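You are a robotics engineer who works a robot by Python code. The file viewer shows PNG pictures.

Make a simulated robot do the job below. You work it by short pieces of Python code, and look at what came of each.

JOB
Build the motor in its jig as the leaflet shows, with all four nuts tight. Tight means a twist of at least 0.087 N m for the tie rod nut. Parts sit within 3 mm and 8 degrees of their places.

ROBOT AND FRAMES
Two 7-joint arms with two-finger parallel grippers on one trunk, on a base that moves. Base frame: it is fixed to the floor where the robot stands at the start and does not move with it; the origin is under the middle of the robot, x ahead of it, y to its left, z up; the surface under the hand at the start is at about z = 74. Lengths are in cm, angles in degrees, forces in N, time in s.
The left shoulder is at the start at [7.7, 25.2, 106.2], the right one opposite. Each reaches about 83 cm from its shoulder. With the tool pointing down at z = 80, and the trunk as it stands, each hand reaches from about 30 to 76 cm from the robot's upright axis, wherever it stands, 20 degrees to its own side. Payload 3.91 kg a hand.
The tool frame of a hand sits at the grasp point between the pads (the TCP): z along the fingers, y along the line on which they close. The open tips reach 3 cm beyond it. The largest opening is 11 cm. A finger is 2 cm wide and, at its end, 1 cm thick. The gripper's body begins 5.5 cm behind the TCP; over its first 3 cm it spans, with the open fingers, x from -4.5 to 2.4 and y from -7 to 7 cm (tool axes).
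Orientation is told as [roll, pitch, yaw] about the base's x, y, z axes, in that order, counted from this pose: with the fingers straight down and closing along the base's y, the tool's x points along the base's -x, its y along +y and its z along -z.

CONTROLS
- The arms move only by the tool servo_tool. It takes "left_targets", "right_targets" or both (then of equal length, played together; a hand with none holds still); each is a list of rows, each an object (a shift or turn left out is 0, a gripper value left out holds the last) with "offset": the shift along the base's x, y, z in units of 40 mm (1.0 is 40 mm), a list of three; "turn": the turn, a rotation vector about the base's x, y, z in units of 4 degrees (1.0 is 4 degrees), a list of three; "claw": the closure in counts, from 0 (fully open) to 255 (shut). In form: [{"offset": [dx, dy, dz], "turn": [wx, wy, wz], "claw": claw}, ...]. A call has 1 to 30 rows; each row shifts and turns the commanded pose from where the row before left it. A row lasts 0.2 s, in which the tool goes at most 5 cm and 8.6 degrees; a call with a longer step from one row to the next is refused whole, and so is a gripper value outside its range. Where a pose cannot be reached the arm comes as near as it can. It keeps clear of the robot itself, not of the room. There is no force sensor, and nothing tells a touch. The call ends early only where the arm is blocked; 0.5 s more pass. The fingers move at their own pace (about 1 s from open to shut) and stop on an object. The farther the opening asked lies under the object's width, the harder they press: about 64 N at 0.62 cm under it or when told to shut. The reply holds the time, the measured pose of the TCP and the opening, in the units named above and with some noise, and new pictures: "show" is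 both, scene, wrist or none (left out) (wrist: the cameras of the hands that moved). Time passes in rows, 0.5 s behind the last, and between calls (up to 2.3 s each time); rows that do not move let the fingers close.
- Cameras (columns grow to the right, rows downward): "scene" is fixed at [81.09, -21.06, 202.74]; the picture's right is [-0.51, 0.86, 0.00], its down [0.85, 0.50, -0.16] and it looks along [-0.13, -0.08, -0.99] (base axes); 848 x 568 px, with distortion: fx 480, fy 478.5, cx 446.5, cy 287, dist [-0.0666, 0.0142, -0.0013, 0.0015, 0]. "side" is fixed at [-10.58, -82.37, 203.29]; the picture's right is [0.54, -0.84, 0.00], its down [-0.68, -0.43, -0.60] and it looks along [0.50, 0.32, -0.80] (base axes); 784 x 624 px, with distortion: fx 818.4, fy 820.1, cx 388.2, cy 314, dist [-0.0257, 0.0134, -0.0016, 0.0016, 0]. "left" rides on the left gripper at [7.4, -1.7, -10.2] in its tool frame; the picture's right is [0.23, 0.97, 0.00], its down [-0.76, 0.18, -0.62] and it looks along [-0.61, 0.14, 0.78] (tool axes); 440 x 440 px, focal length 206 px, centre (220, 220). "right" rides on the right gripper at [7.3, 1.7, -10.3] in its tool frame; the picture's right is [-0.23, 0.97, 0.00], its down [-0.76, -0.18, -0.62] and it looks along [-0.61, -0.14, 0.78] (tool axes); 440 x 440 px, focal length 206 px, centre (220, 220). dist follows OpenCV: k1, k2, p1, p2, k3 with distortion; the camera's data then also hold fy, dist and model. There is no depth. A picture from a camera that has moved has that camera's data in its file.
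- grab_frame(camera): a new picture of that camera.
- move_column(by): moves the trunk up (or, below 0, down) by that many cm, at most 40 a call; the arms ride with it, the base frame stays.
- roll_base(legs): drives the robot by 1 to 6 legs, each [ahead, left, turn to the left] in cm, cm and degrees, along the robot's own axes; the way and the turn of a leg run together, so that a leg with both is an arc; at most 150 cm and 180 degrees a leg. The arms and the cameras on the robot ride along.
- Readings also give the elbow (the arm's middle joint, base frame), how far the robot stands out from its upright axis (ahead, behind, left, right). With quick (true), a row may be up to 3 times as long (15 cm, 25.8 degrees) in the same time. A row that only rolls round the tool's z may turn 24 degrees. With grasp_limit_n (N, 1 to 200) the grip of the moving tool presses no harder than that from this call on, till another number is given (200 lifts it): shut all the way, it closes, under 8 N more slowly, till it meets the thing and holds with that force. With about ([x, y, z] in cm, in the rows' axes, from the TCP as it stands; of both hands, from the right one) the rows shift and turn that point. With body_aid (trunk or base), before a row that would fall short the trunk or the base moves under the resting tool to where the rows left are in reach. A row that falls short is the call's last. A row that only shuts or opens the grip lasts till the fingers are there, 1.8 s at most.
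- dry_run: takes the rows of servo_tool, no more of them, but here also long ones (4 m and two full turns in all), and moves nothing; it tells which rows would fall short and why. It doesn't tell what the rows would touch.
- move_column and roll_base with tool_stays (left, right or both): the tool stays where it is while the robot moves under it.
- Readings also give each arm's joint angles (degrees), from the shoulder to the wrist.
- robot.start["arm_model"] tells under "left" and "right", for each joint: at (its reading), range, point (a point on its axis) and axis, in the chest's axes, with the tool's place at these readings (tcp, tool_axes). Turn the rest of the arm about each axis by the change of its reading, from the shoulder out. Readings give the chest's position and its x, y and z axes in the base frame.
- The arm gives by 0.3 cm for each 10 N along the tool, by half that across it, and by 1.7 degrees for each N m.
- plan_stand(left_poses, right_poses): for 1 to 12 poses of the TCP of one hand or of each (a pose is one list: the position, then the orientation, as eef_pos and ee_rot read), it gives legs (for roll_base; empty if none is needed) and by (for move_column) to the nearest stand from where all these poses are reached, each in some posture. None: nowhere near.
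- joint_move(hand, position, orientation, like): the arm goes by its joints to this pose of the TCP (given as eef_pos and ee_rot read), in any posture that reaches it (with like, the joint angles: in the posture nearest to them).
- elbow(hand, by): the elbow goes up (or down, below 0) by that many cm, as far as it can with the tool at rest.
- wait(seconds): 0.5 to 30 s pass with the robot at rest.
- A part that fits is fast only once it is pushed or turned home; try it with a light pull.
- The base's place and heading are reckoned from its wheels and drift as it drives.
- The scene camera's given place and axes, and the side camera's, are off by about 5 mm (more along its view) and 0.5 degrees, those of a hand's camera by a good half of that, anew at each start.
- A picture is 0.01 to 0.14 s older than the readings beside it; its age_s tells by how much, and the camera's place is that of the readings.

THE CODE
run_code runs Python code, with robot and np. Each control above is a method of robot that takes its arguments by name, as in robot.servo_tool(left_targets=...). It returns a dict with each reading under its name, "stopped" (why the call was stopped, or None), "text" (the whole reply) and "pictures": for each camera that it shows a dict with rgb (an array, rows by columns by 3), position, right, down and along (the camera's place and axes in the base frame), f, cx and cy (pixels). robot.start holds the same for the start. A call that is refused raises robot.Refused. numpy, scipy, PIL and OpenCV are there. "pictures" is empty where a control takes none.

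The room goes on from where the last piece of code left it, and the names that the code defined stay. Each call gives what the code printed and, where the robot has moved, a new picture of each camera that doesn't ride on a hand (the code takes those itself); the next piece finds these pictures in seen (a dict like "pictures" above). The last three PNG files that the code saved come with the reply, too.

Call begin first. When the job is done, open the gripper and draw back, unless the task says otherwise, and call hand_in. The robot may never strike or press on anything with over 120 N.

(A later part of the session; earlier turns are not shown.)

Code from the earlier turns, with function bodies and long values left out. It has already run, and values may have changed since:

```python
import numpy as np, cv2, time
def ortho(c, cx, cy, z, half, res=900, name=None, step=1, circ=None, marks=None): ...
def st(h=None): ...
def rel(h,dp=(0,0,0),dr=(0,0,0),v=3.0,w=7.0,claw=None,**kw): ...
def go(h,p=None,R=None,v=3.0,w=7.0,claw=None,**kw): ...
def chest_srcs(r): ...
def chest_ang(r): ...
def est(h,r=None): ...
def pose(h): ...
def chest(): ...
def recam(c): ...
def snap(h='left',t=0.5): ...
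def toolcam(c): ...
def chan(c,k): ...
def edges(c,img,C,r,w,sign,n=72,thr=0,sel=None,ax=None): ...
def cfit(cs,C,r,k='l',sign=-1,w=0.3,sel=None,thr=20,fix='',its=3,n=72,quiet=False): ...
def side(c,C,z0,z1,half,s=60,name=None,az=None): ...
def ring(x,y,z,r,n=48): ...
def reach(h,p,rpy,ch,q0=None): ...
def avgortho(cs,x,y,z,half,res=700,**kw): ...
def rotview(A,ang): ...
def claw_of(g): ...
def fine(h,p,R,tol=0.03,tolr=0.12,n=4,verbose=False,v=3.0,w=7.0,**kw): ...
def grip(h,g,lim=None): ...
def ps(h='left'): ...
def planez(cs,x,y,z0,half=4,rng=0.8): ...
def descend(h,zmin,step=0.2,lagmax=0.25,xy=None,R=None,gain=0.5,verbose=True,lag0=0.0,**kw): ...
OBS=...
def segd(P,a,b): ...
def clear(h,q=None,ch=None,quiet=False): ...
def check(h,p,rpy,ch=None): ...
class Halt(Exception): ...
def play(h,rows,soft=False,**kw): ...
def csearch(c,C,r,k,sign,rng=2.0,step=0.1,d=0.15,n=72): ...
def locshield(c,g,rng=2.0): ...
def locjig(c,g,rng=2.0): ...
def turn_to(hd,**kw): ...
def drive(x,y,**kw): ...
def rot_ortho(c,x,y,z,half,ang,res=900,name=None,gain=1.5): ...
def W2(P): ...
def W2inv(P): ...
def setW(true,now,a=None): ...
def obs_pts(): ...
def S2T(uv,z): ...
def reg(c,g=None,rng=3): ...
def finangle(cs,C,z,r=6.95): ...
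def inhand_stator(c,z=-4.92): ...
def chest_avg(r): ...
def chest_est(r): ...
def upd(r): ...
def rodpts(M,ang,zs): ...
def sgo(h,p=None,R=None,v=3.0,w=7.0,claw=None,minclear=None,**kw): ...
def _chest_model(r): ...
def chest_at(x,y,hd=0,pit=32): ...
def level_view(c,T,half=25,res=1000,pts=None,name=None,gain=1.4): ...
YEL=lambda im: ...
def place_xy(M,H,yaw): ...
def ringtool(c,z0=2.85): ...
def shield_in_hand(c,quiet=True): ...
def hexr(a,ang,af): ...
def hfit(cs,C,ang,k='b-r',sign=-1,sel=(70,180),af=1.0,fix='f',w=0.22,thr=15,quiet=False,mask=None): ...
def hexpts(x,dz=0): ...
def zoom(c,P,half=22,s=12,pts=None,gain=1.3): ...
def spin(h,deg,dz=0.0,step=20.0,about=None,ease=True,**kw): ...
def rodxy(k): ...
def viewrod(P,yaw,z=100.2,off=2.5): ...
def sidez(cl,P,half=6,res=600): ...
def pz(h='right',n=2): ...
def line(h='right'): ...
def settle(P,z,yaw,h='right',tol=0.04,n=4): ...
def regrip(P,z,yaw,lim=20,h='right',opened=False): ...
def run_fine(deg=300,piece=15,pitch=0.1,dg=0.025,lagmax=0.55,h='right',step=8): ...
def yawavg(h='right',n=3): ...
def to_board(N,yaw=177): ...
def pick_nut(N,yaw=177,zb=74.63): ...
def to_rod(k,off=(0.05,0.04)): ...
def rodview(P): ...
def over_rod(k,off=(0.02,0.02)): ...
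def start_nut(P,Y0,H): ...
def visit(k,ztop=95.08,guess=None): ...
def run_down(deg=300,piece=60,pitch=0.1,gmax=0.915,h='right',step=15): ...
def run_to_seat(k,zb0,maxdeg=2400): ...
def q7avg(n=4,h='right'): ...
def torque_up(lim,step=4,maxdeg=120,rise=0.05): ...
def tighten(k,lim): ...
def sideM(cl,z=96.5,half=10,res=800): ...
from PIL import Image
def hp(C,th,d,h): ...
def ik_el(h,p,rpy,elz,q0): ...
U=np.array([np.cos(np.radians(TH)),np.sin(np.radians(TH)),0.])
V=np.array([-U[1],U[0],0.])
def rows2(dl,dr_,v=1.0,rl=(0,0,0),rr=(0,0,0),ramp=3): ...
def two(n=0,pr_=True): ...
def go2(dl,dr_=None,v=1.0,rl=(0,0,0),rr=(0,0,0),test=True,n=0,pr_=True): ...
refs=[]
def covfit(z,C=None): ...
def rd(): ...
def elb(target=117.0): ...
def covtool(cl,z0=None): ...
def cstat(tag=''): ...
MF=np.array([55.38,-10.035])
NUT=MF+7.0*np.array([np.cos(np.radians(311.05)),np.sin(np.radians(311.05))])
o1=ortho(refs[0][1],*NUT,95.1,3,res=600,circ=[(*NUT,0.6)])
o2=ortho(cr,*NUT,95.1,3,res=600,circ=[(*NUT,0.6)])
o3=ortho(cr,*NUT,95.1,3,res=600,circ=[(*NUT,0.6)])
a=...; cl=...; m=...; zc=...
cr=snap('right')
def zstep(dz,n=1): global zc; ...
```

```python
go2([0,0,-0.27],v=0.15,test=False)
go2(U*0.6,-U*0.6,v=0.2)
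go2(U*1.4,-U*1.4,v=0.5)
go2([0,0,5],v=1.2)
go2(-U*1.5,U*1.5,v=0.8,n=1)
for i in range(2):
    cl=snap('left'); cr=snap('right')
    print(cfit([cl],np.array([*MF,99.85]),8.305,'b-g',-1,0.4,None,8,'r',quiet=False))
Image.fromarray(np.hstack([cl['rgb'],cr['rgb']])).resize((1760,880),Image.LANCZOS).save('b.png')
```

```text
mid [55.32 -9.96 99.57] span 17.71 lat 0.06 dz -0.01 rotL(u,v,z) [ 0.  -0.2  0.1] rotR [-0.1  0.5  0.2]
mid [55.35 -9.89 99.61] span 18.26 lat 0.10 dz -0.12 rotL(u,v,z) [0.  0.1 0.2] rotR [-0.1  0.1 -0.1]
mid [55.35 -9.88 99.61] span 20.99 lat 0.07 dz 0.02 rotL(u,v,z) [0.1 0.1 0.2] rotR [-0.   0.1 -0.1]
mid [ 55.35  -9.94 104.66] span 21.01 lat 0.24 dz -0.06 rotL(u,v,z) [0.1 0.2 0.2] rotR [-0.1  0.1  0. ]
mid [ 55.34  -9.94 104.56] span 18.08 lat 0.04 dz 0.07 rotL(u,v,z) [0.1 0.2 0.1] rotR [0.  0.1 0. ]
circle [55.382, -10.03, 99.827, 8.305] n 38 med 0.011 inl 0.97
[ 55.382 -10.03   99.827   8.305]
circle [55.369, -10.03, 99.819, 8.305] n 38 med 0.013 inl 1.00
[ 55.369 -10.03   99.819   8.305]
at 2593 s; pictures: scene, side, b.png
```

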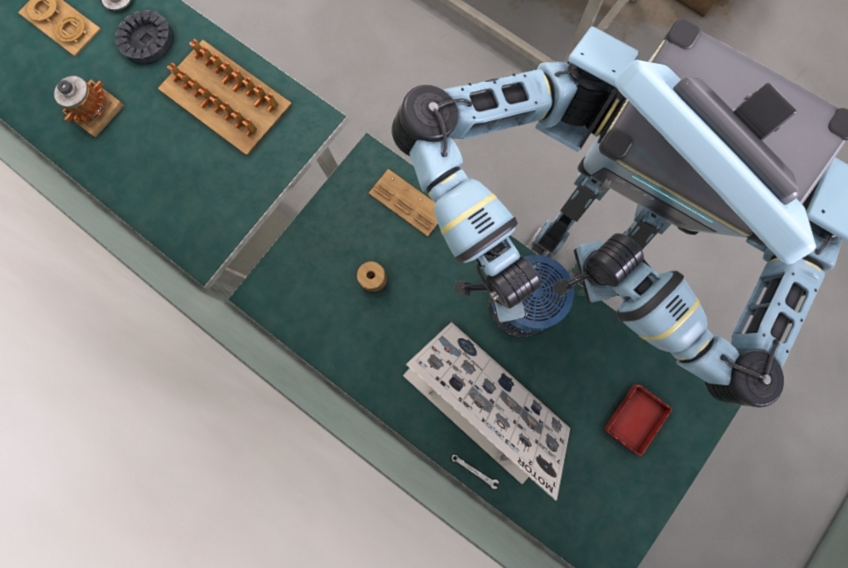

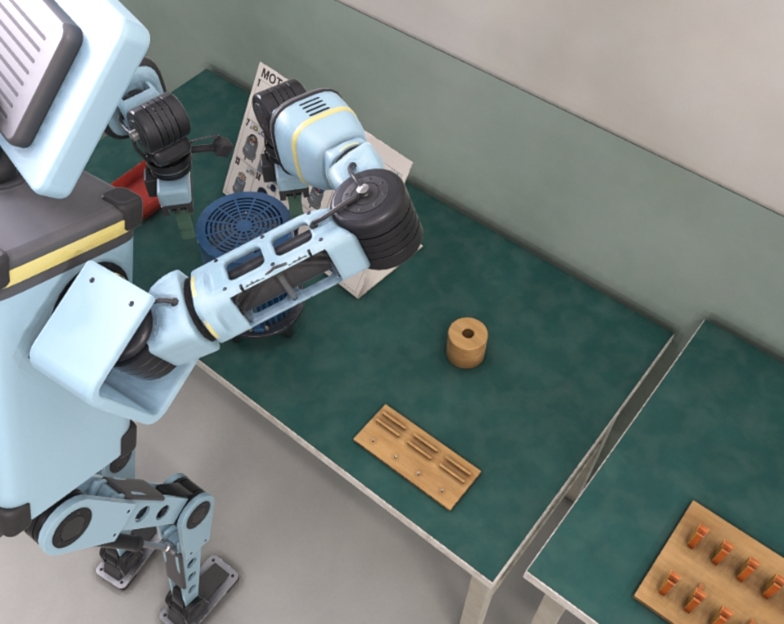

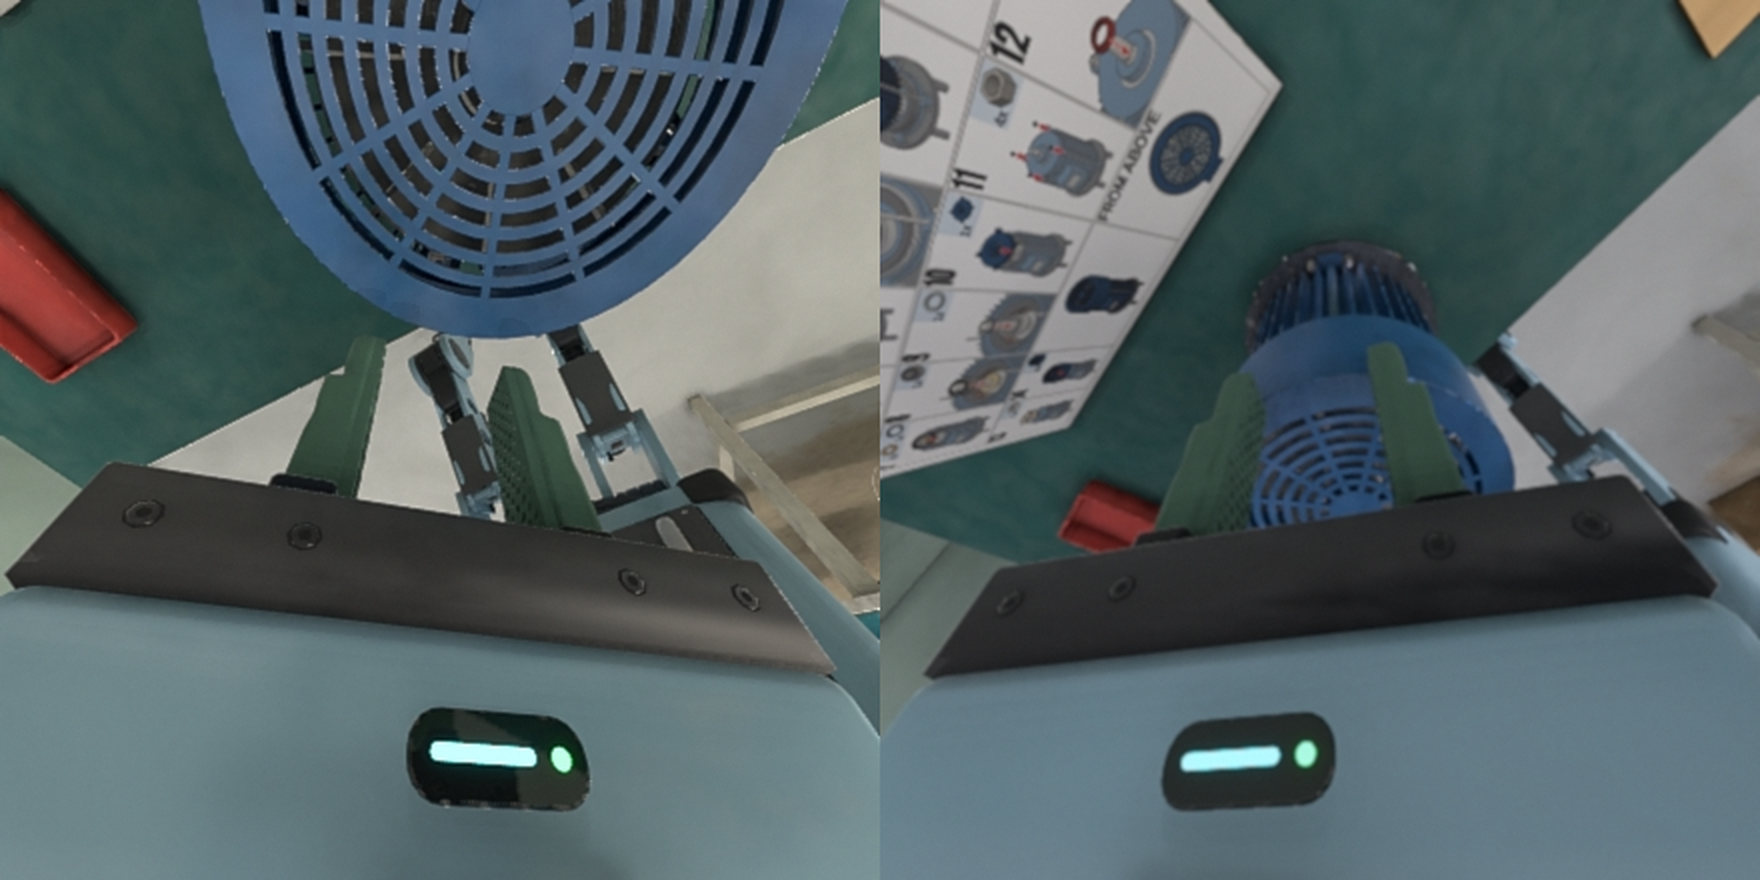

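```python
OBS.pop('cover',None); OBS['mcover']=(55.38,-10.03,8.3,99.9)
sgo('right',[60,-22,110],[0,0,135],v=2)
sgo('right',[55,-36,108],[0,0,70],v=3)
ps('right')
grip('left',0.0,60)
p0=pose('left')[0]
go('left',[*MF,104.3],[0,0,135],v=1.5)
p=settle(MF,103.4,135,'left',0.05,2); print(p)
zc=p[2]
for i in range(8):
    rel('left',[0,0,-0.27]); zc-=0.27
    p=pz('left',1); print('cmd %.2f'%zc,np.round(p,2),'lag %.2f'%(p[2]-zc),'force %.0f'%((p[2]-zc)/0.03))
    if p[2]-zc>1.25: break
rel('left',[0,0,102.9-zc+0.3],v=0.4); print(pz('left',1))
rel('left',[0,0,4],v=1.5)
sgo('left',[*(MF+U[:2]*9),104.6],[0,0,135],v=2)
for i in range(2):
    cl=snap('left')
    cfit([cl],np.array([*MF,99.85]),8.305,'b-g',-1,0.4,None,8,'r',quiet=False)
```

```text
right [ 55.218 -35.876 108.034] [-0.283 -0.188 69.905] gap 4.05 q [ 146.   76. -114.  122.  102.  -94.  -23.]
[ 55.345 -10.049 103.533]
cmd 103.26 [ 55.31 -10.06 103.29] lag 0.03 force 1
cmd 102.99 [ 55.44 -10.01 103.06] lag 0.07 force 2
cmd 102.72 [ 55.34 -10.06 102.84] lag 0.12 force 4
cmd 102.45 [ 55.39 -10.06 102.87] lag 0.42 force 14
cmd 102.18 [ 55.46 -10.06 102.9 ] lag 0.71 force 24
cmd 101.91 [ 55.44 -10.08 102.92] lag 1.00 force 33
cmd 101.64 [ 55.43 -10.1  102.89] lag 1.24 force 41
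cmd 101.37 [ 55.52 -10.1  102.91] lag 1.54 force 51
[ 55.344 -10.054 103.261]
circle [55.362, -10.0, 99.817, 8.305] n 38 med 0.015 inl 1.00
circle [55.359, -9.993, 99.804, 8.305] n 38 med 0.012 inl 0.97
at 2618 s; pictures: scene, side
```

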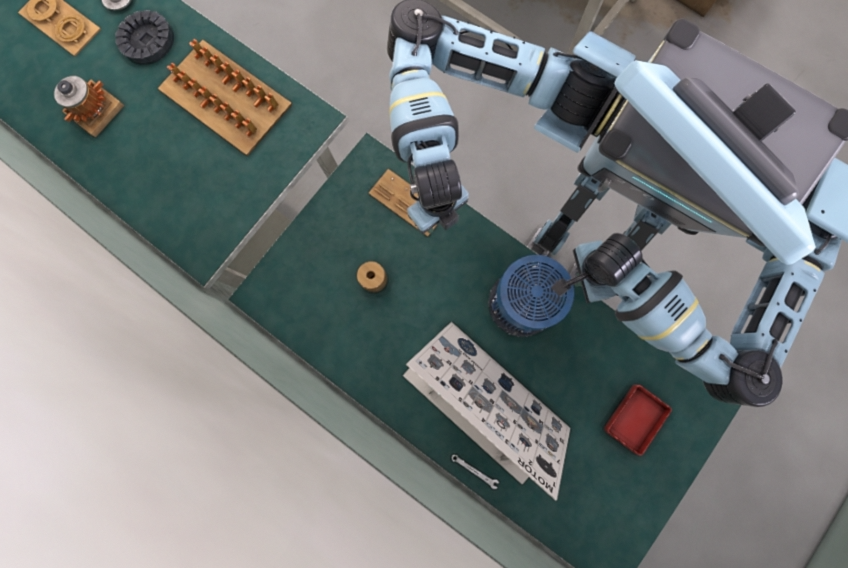

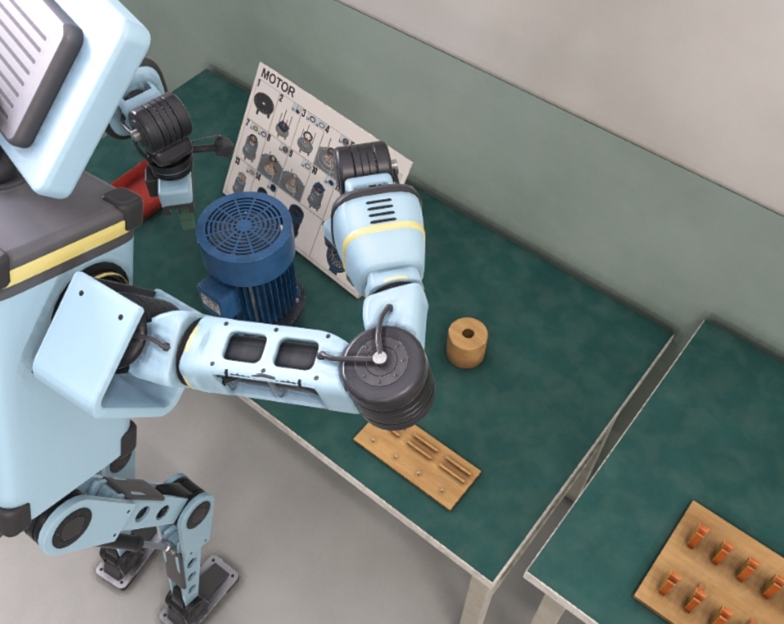

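```python
sgo('left',[49,12,107],[0,0,110],v=3)
cl1=snap('left')
sgo('left',[52,28,104],[0,0,45],v=3)
grip('left',11,200); grip('right',11,200)
upd(robot.wait(seconds=3))
st()
cs=robot.grab_frame(camera='scene')['pictures']['scene']; csd=robot.grab_frame(camera='side')['pictures']['side']
s0=robot.start['pictures']['scene']['rgb']
Image.fromarray(np.vstack([s0,cs['rgb']])).resize((1272,1704),Image.LANCZOS).save('c.png')
Image.fromarray(csd['rgb'][50:380,100:520]).resize((1470,1155),Image.LANCZOS).save('b.png')
```

```text
left [52.36, 28.5, 104.12] [-0.2, 0.2, 45.1] gap 10.98 q [101.7, 63.1, -71.3, 131.0, -86.1, 100.5, -68.9] el [36.96, 55.1, 117.15]
right [55.53, -35.48, 108.22] [-0.1, 0.0, 69.9] gap 10.99 q [145.7, 76.2, -113.9, 122.5, 102.0, -94.1, -23.3] el [32.47, -55.58, 124.11]
t 2629.2 base [16.59, 0.57, 1.6] chest [19.52, 0.79, 119.82] [-44.8, 6.7]
at 2629 s; pictures: scene, side, c.png, b.png
```

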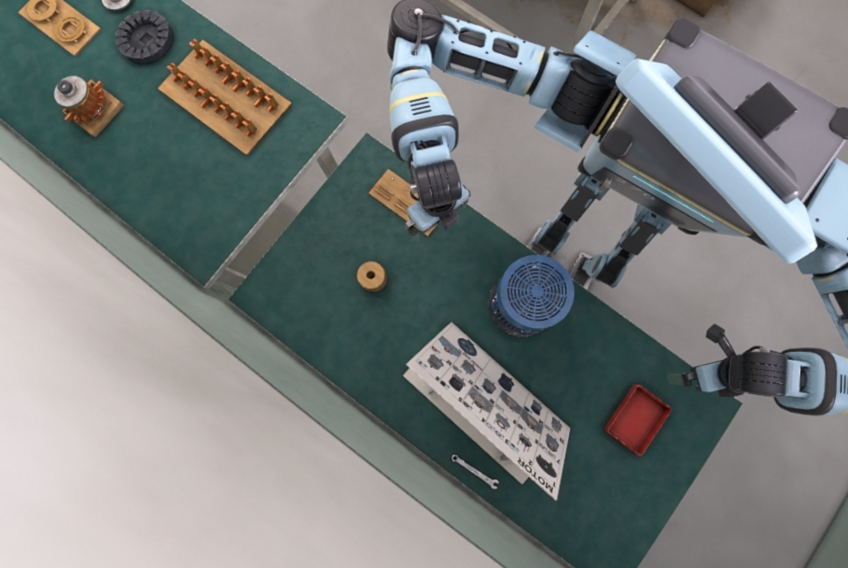

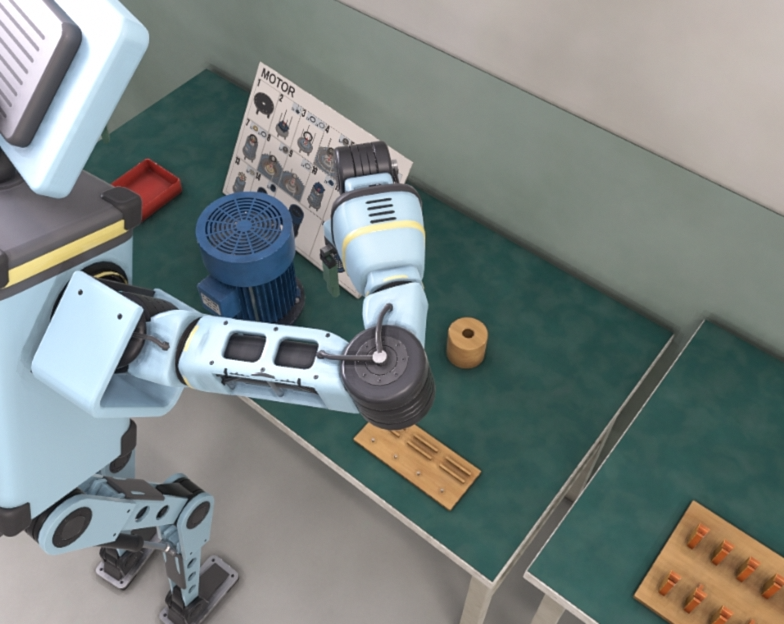

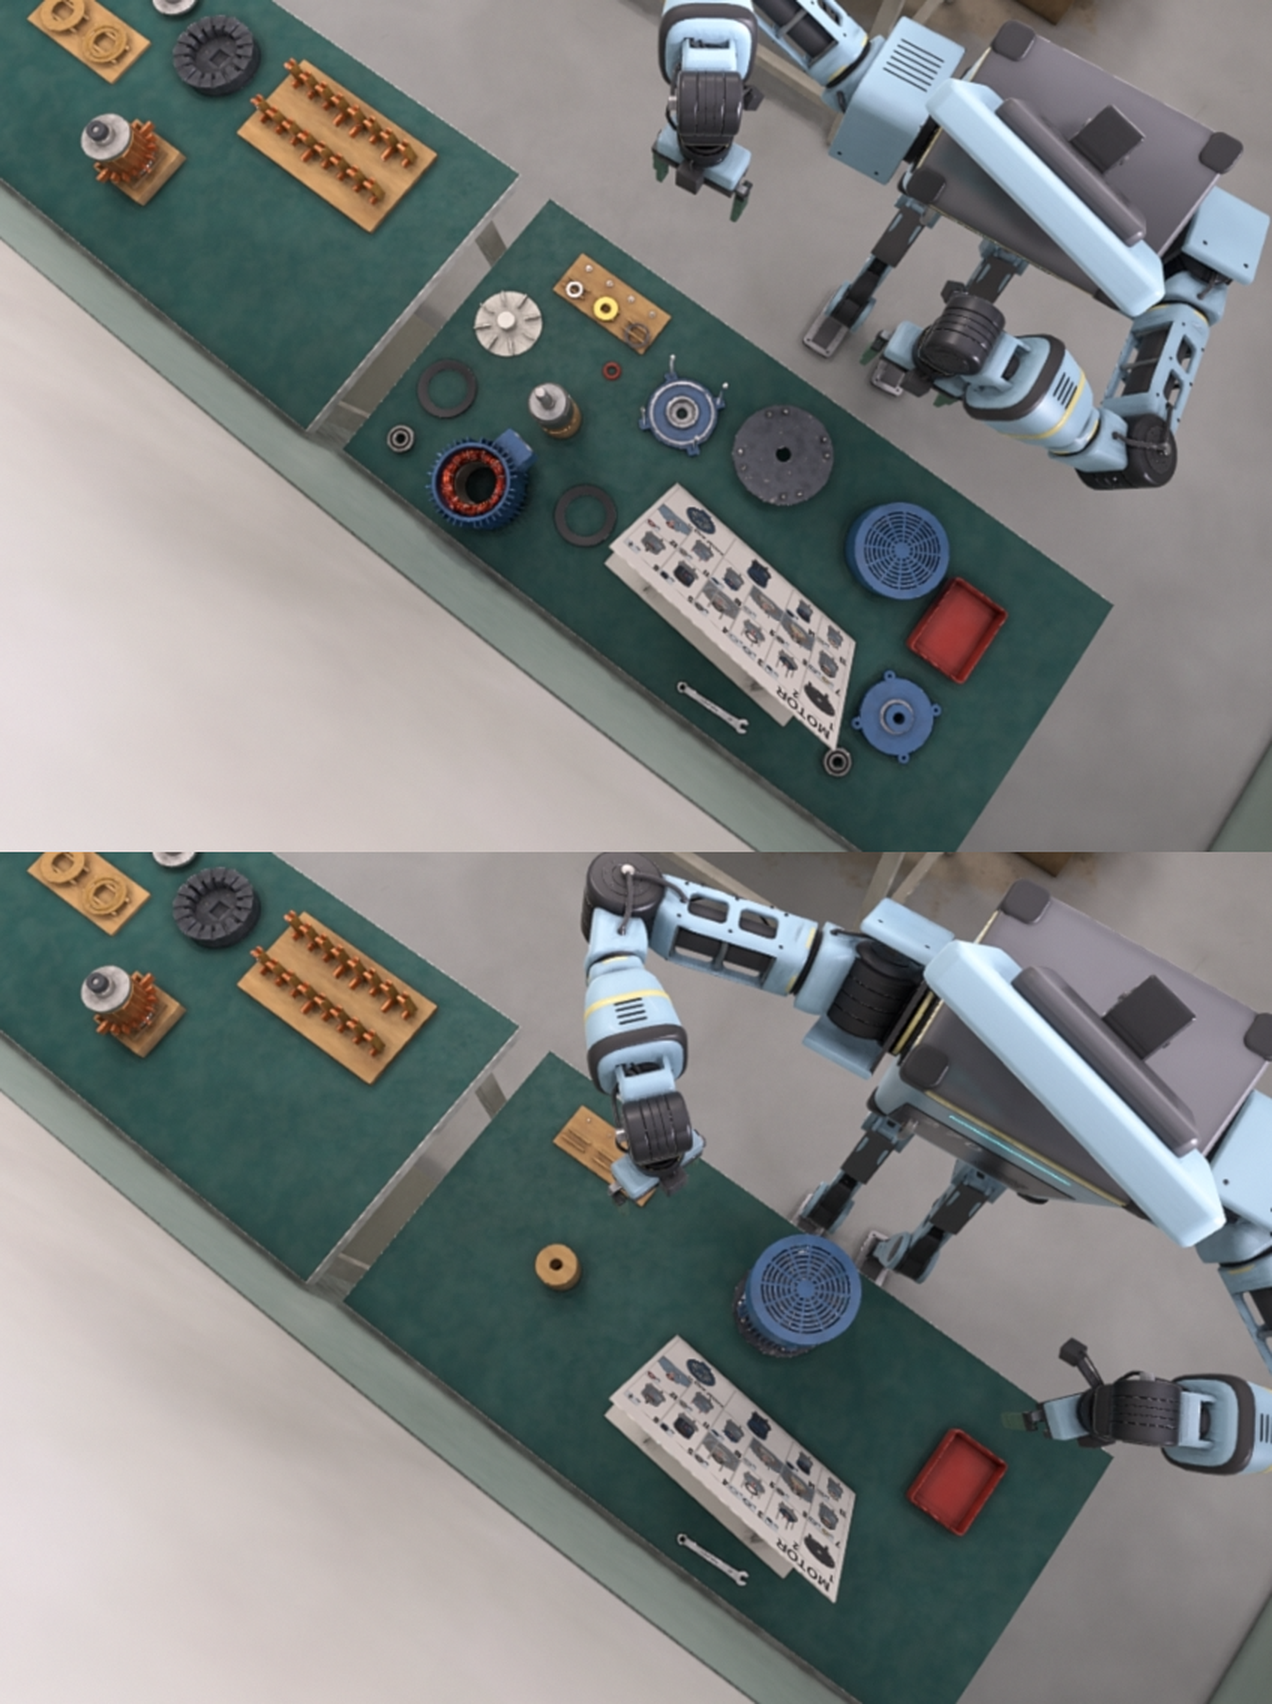

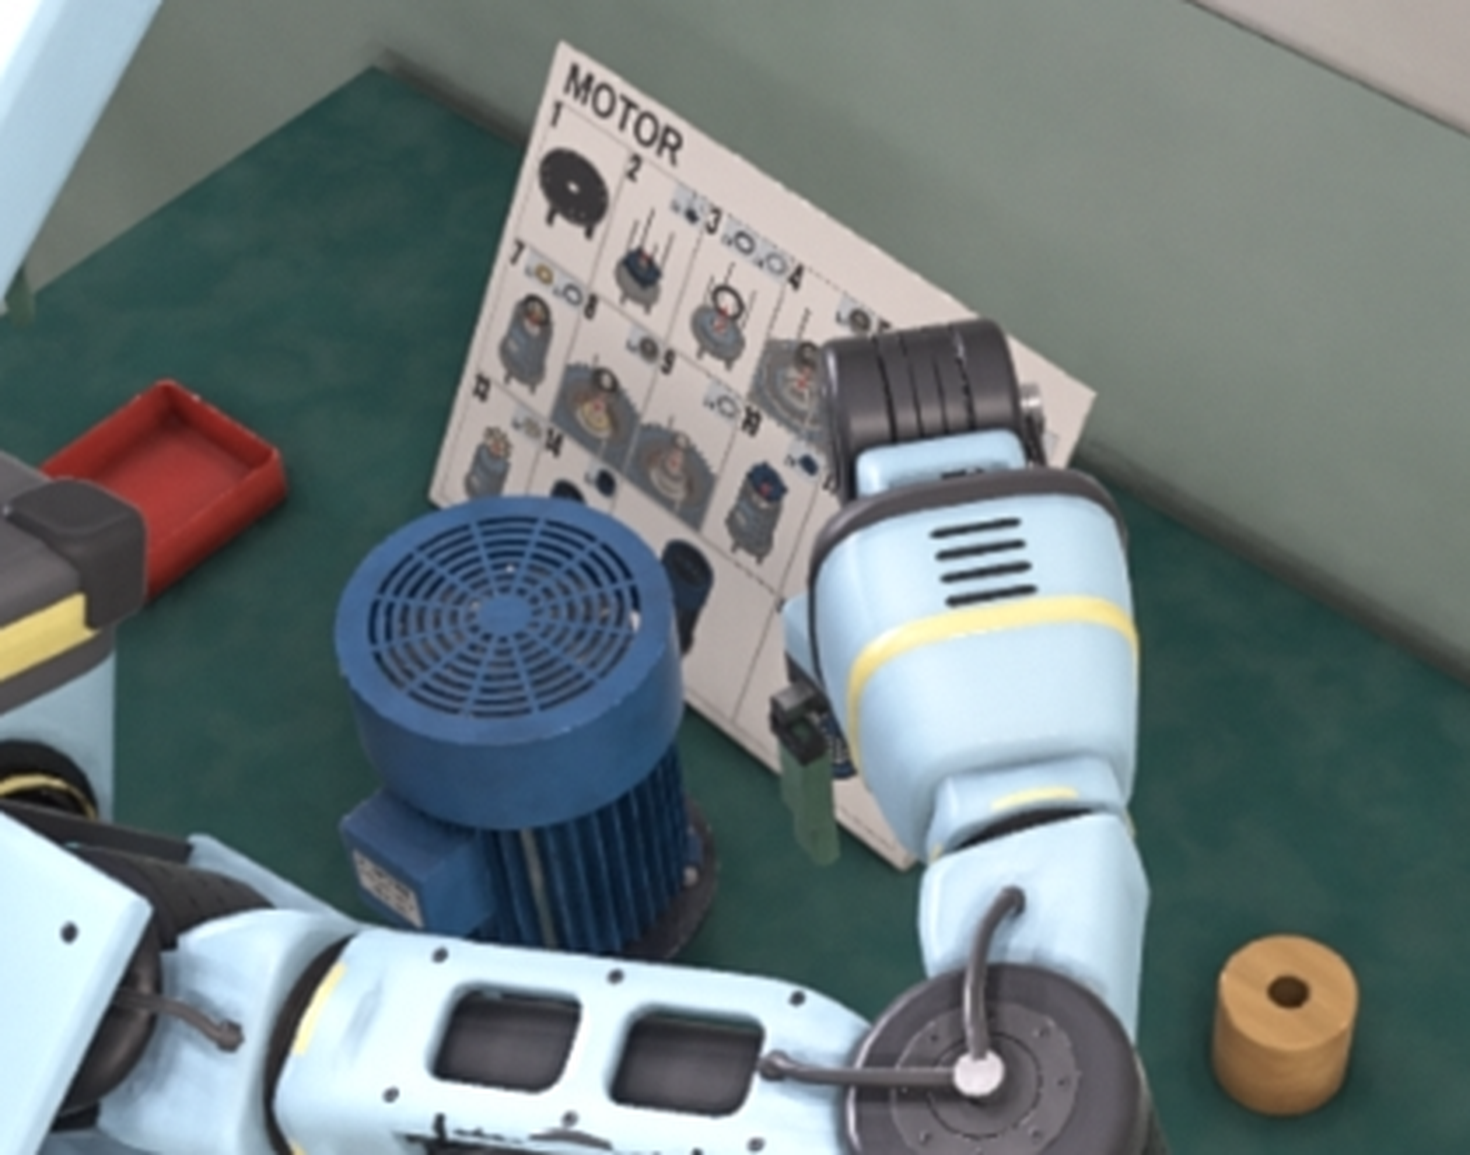

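Request:
hand_in()

```text
Handed in.
```

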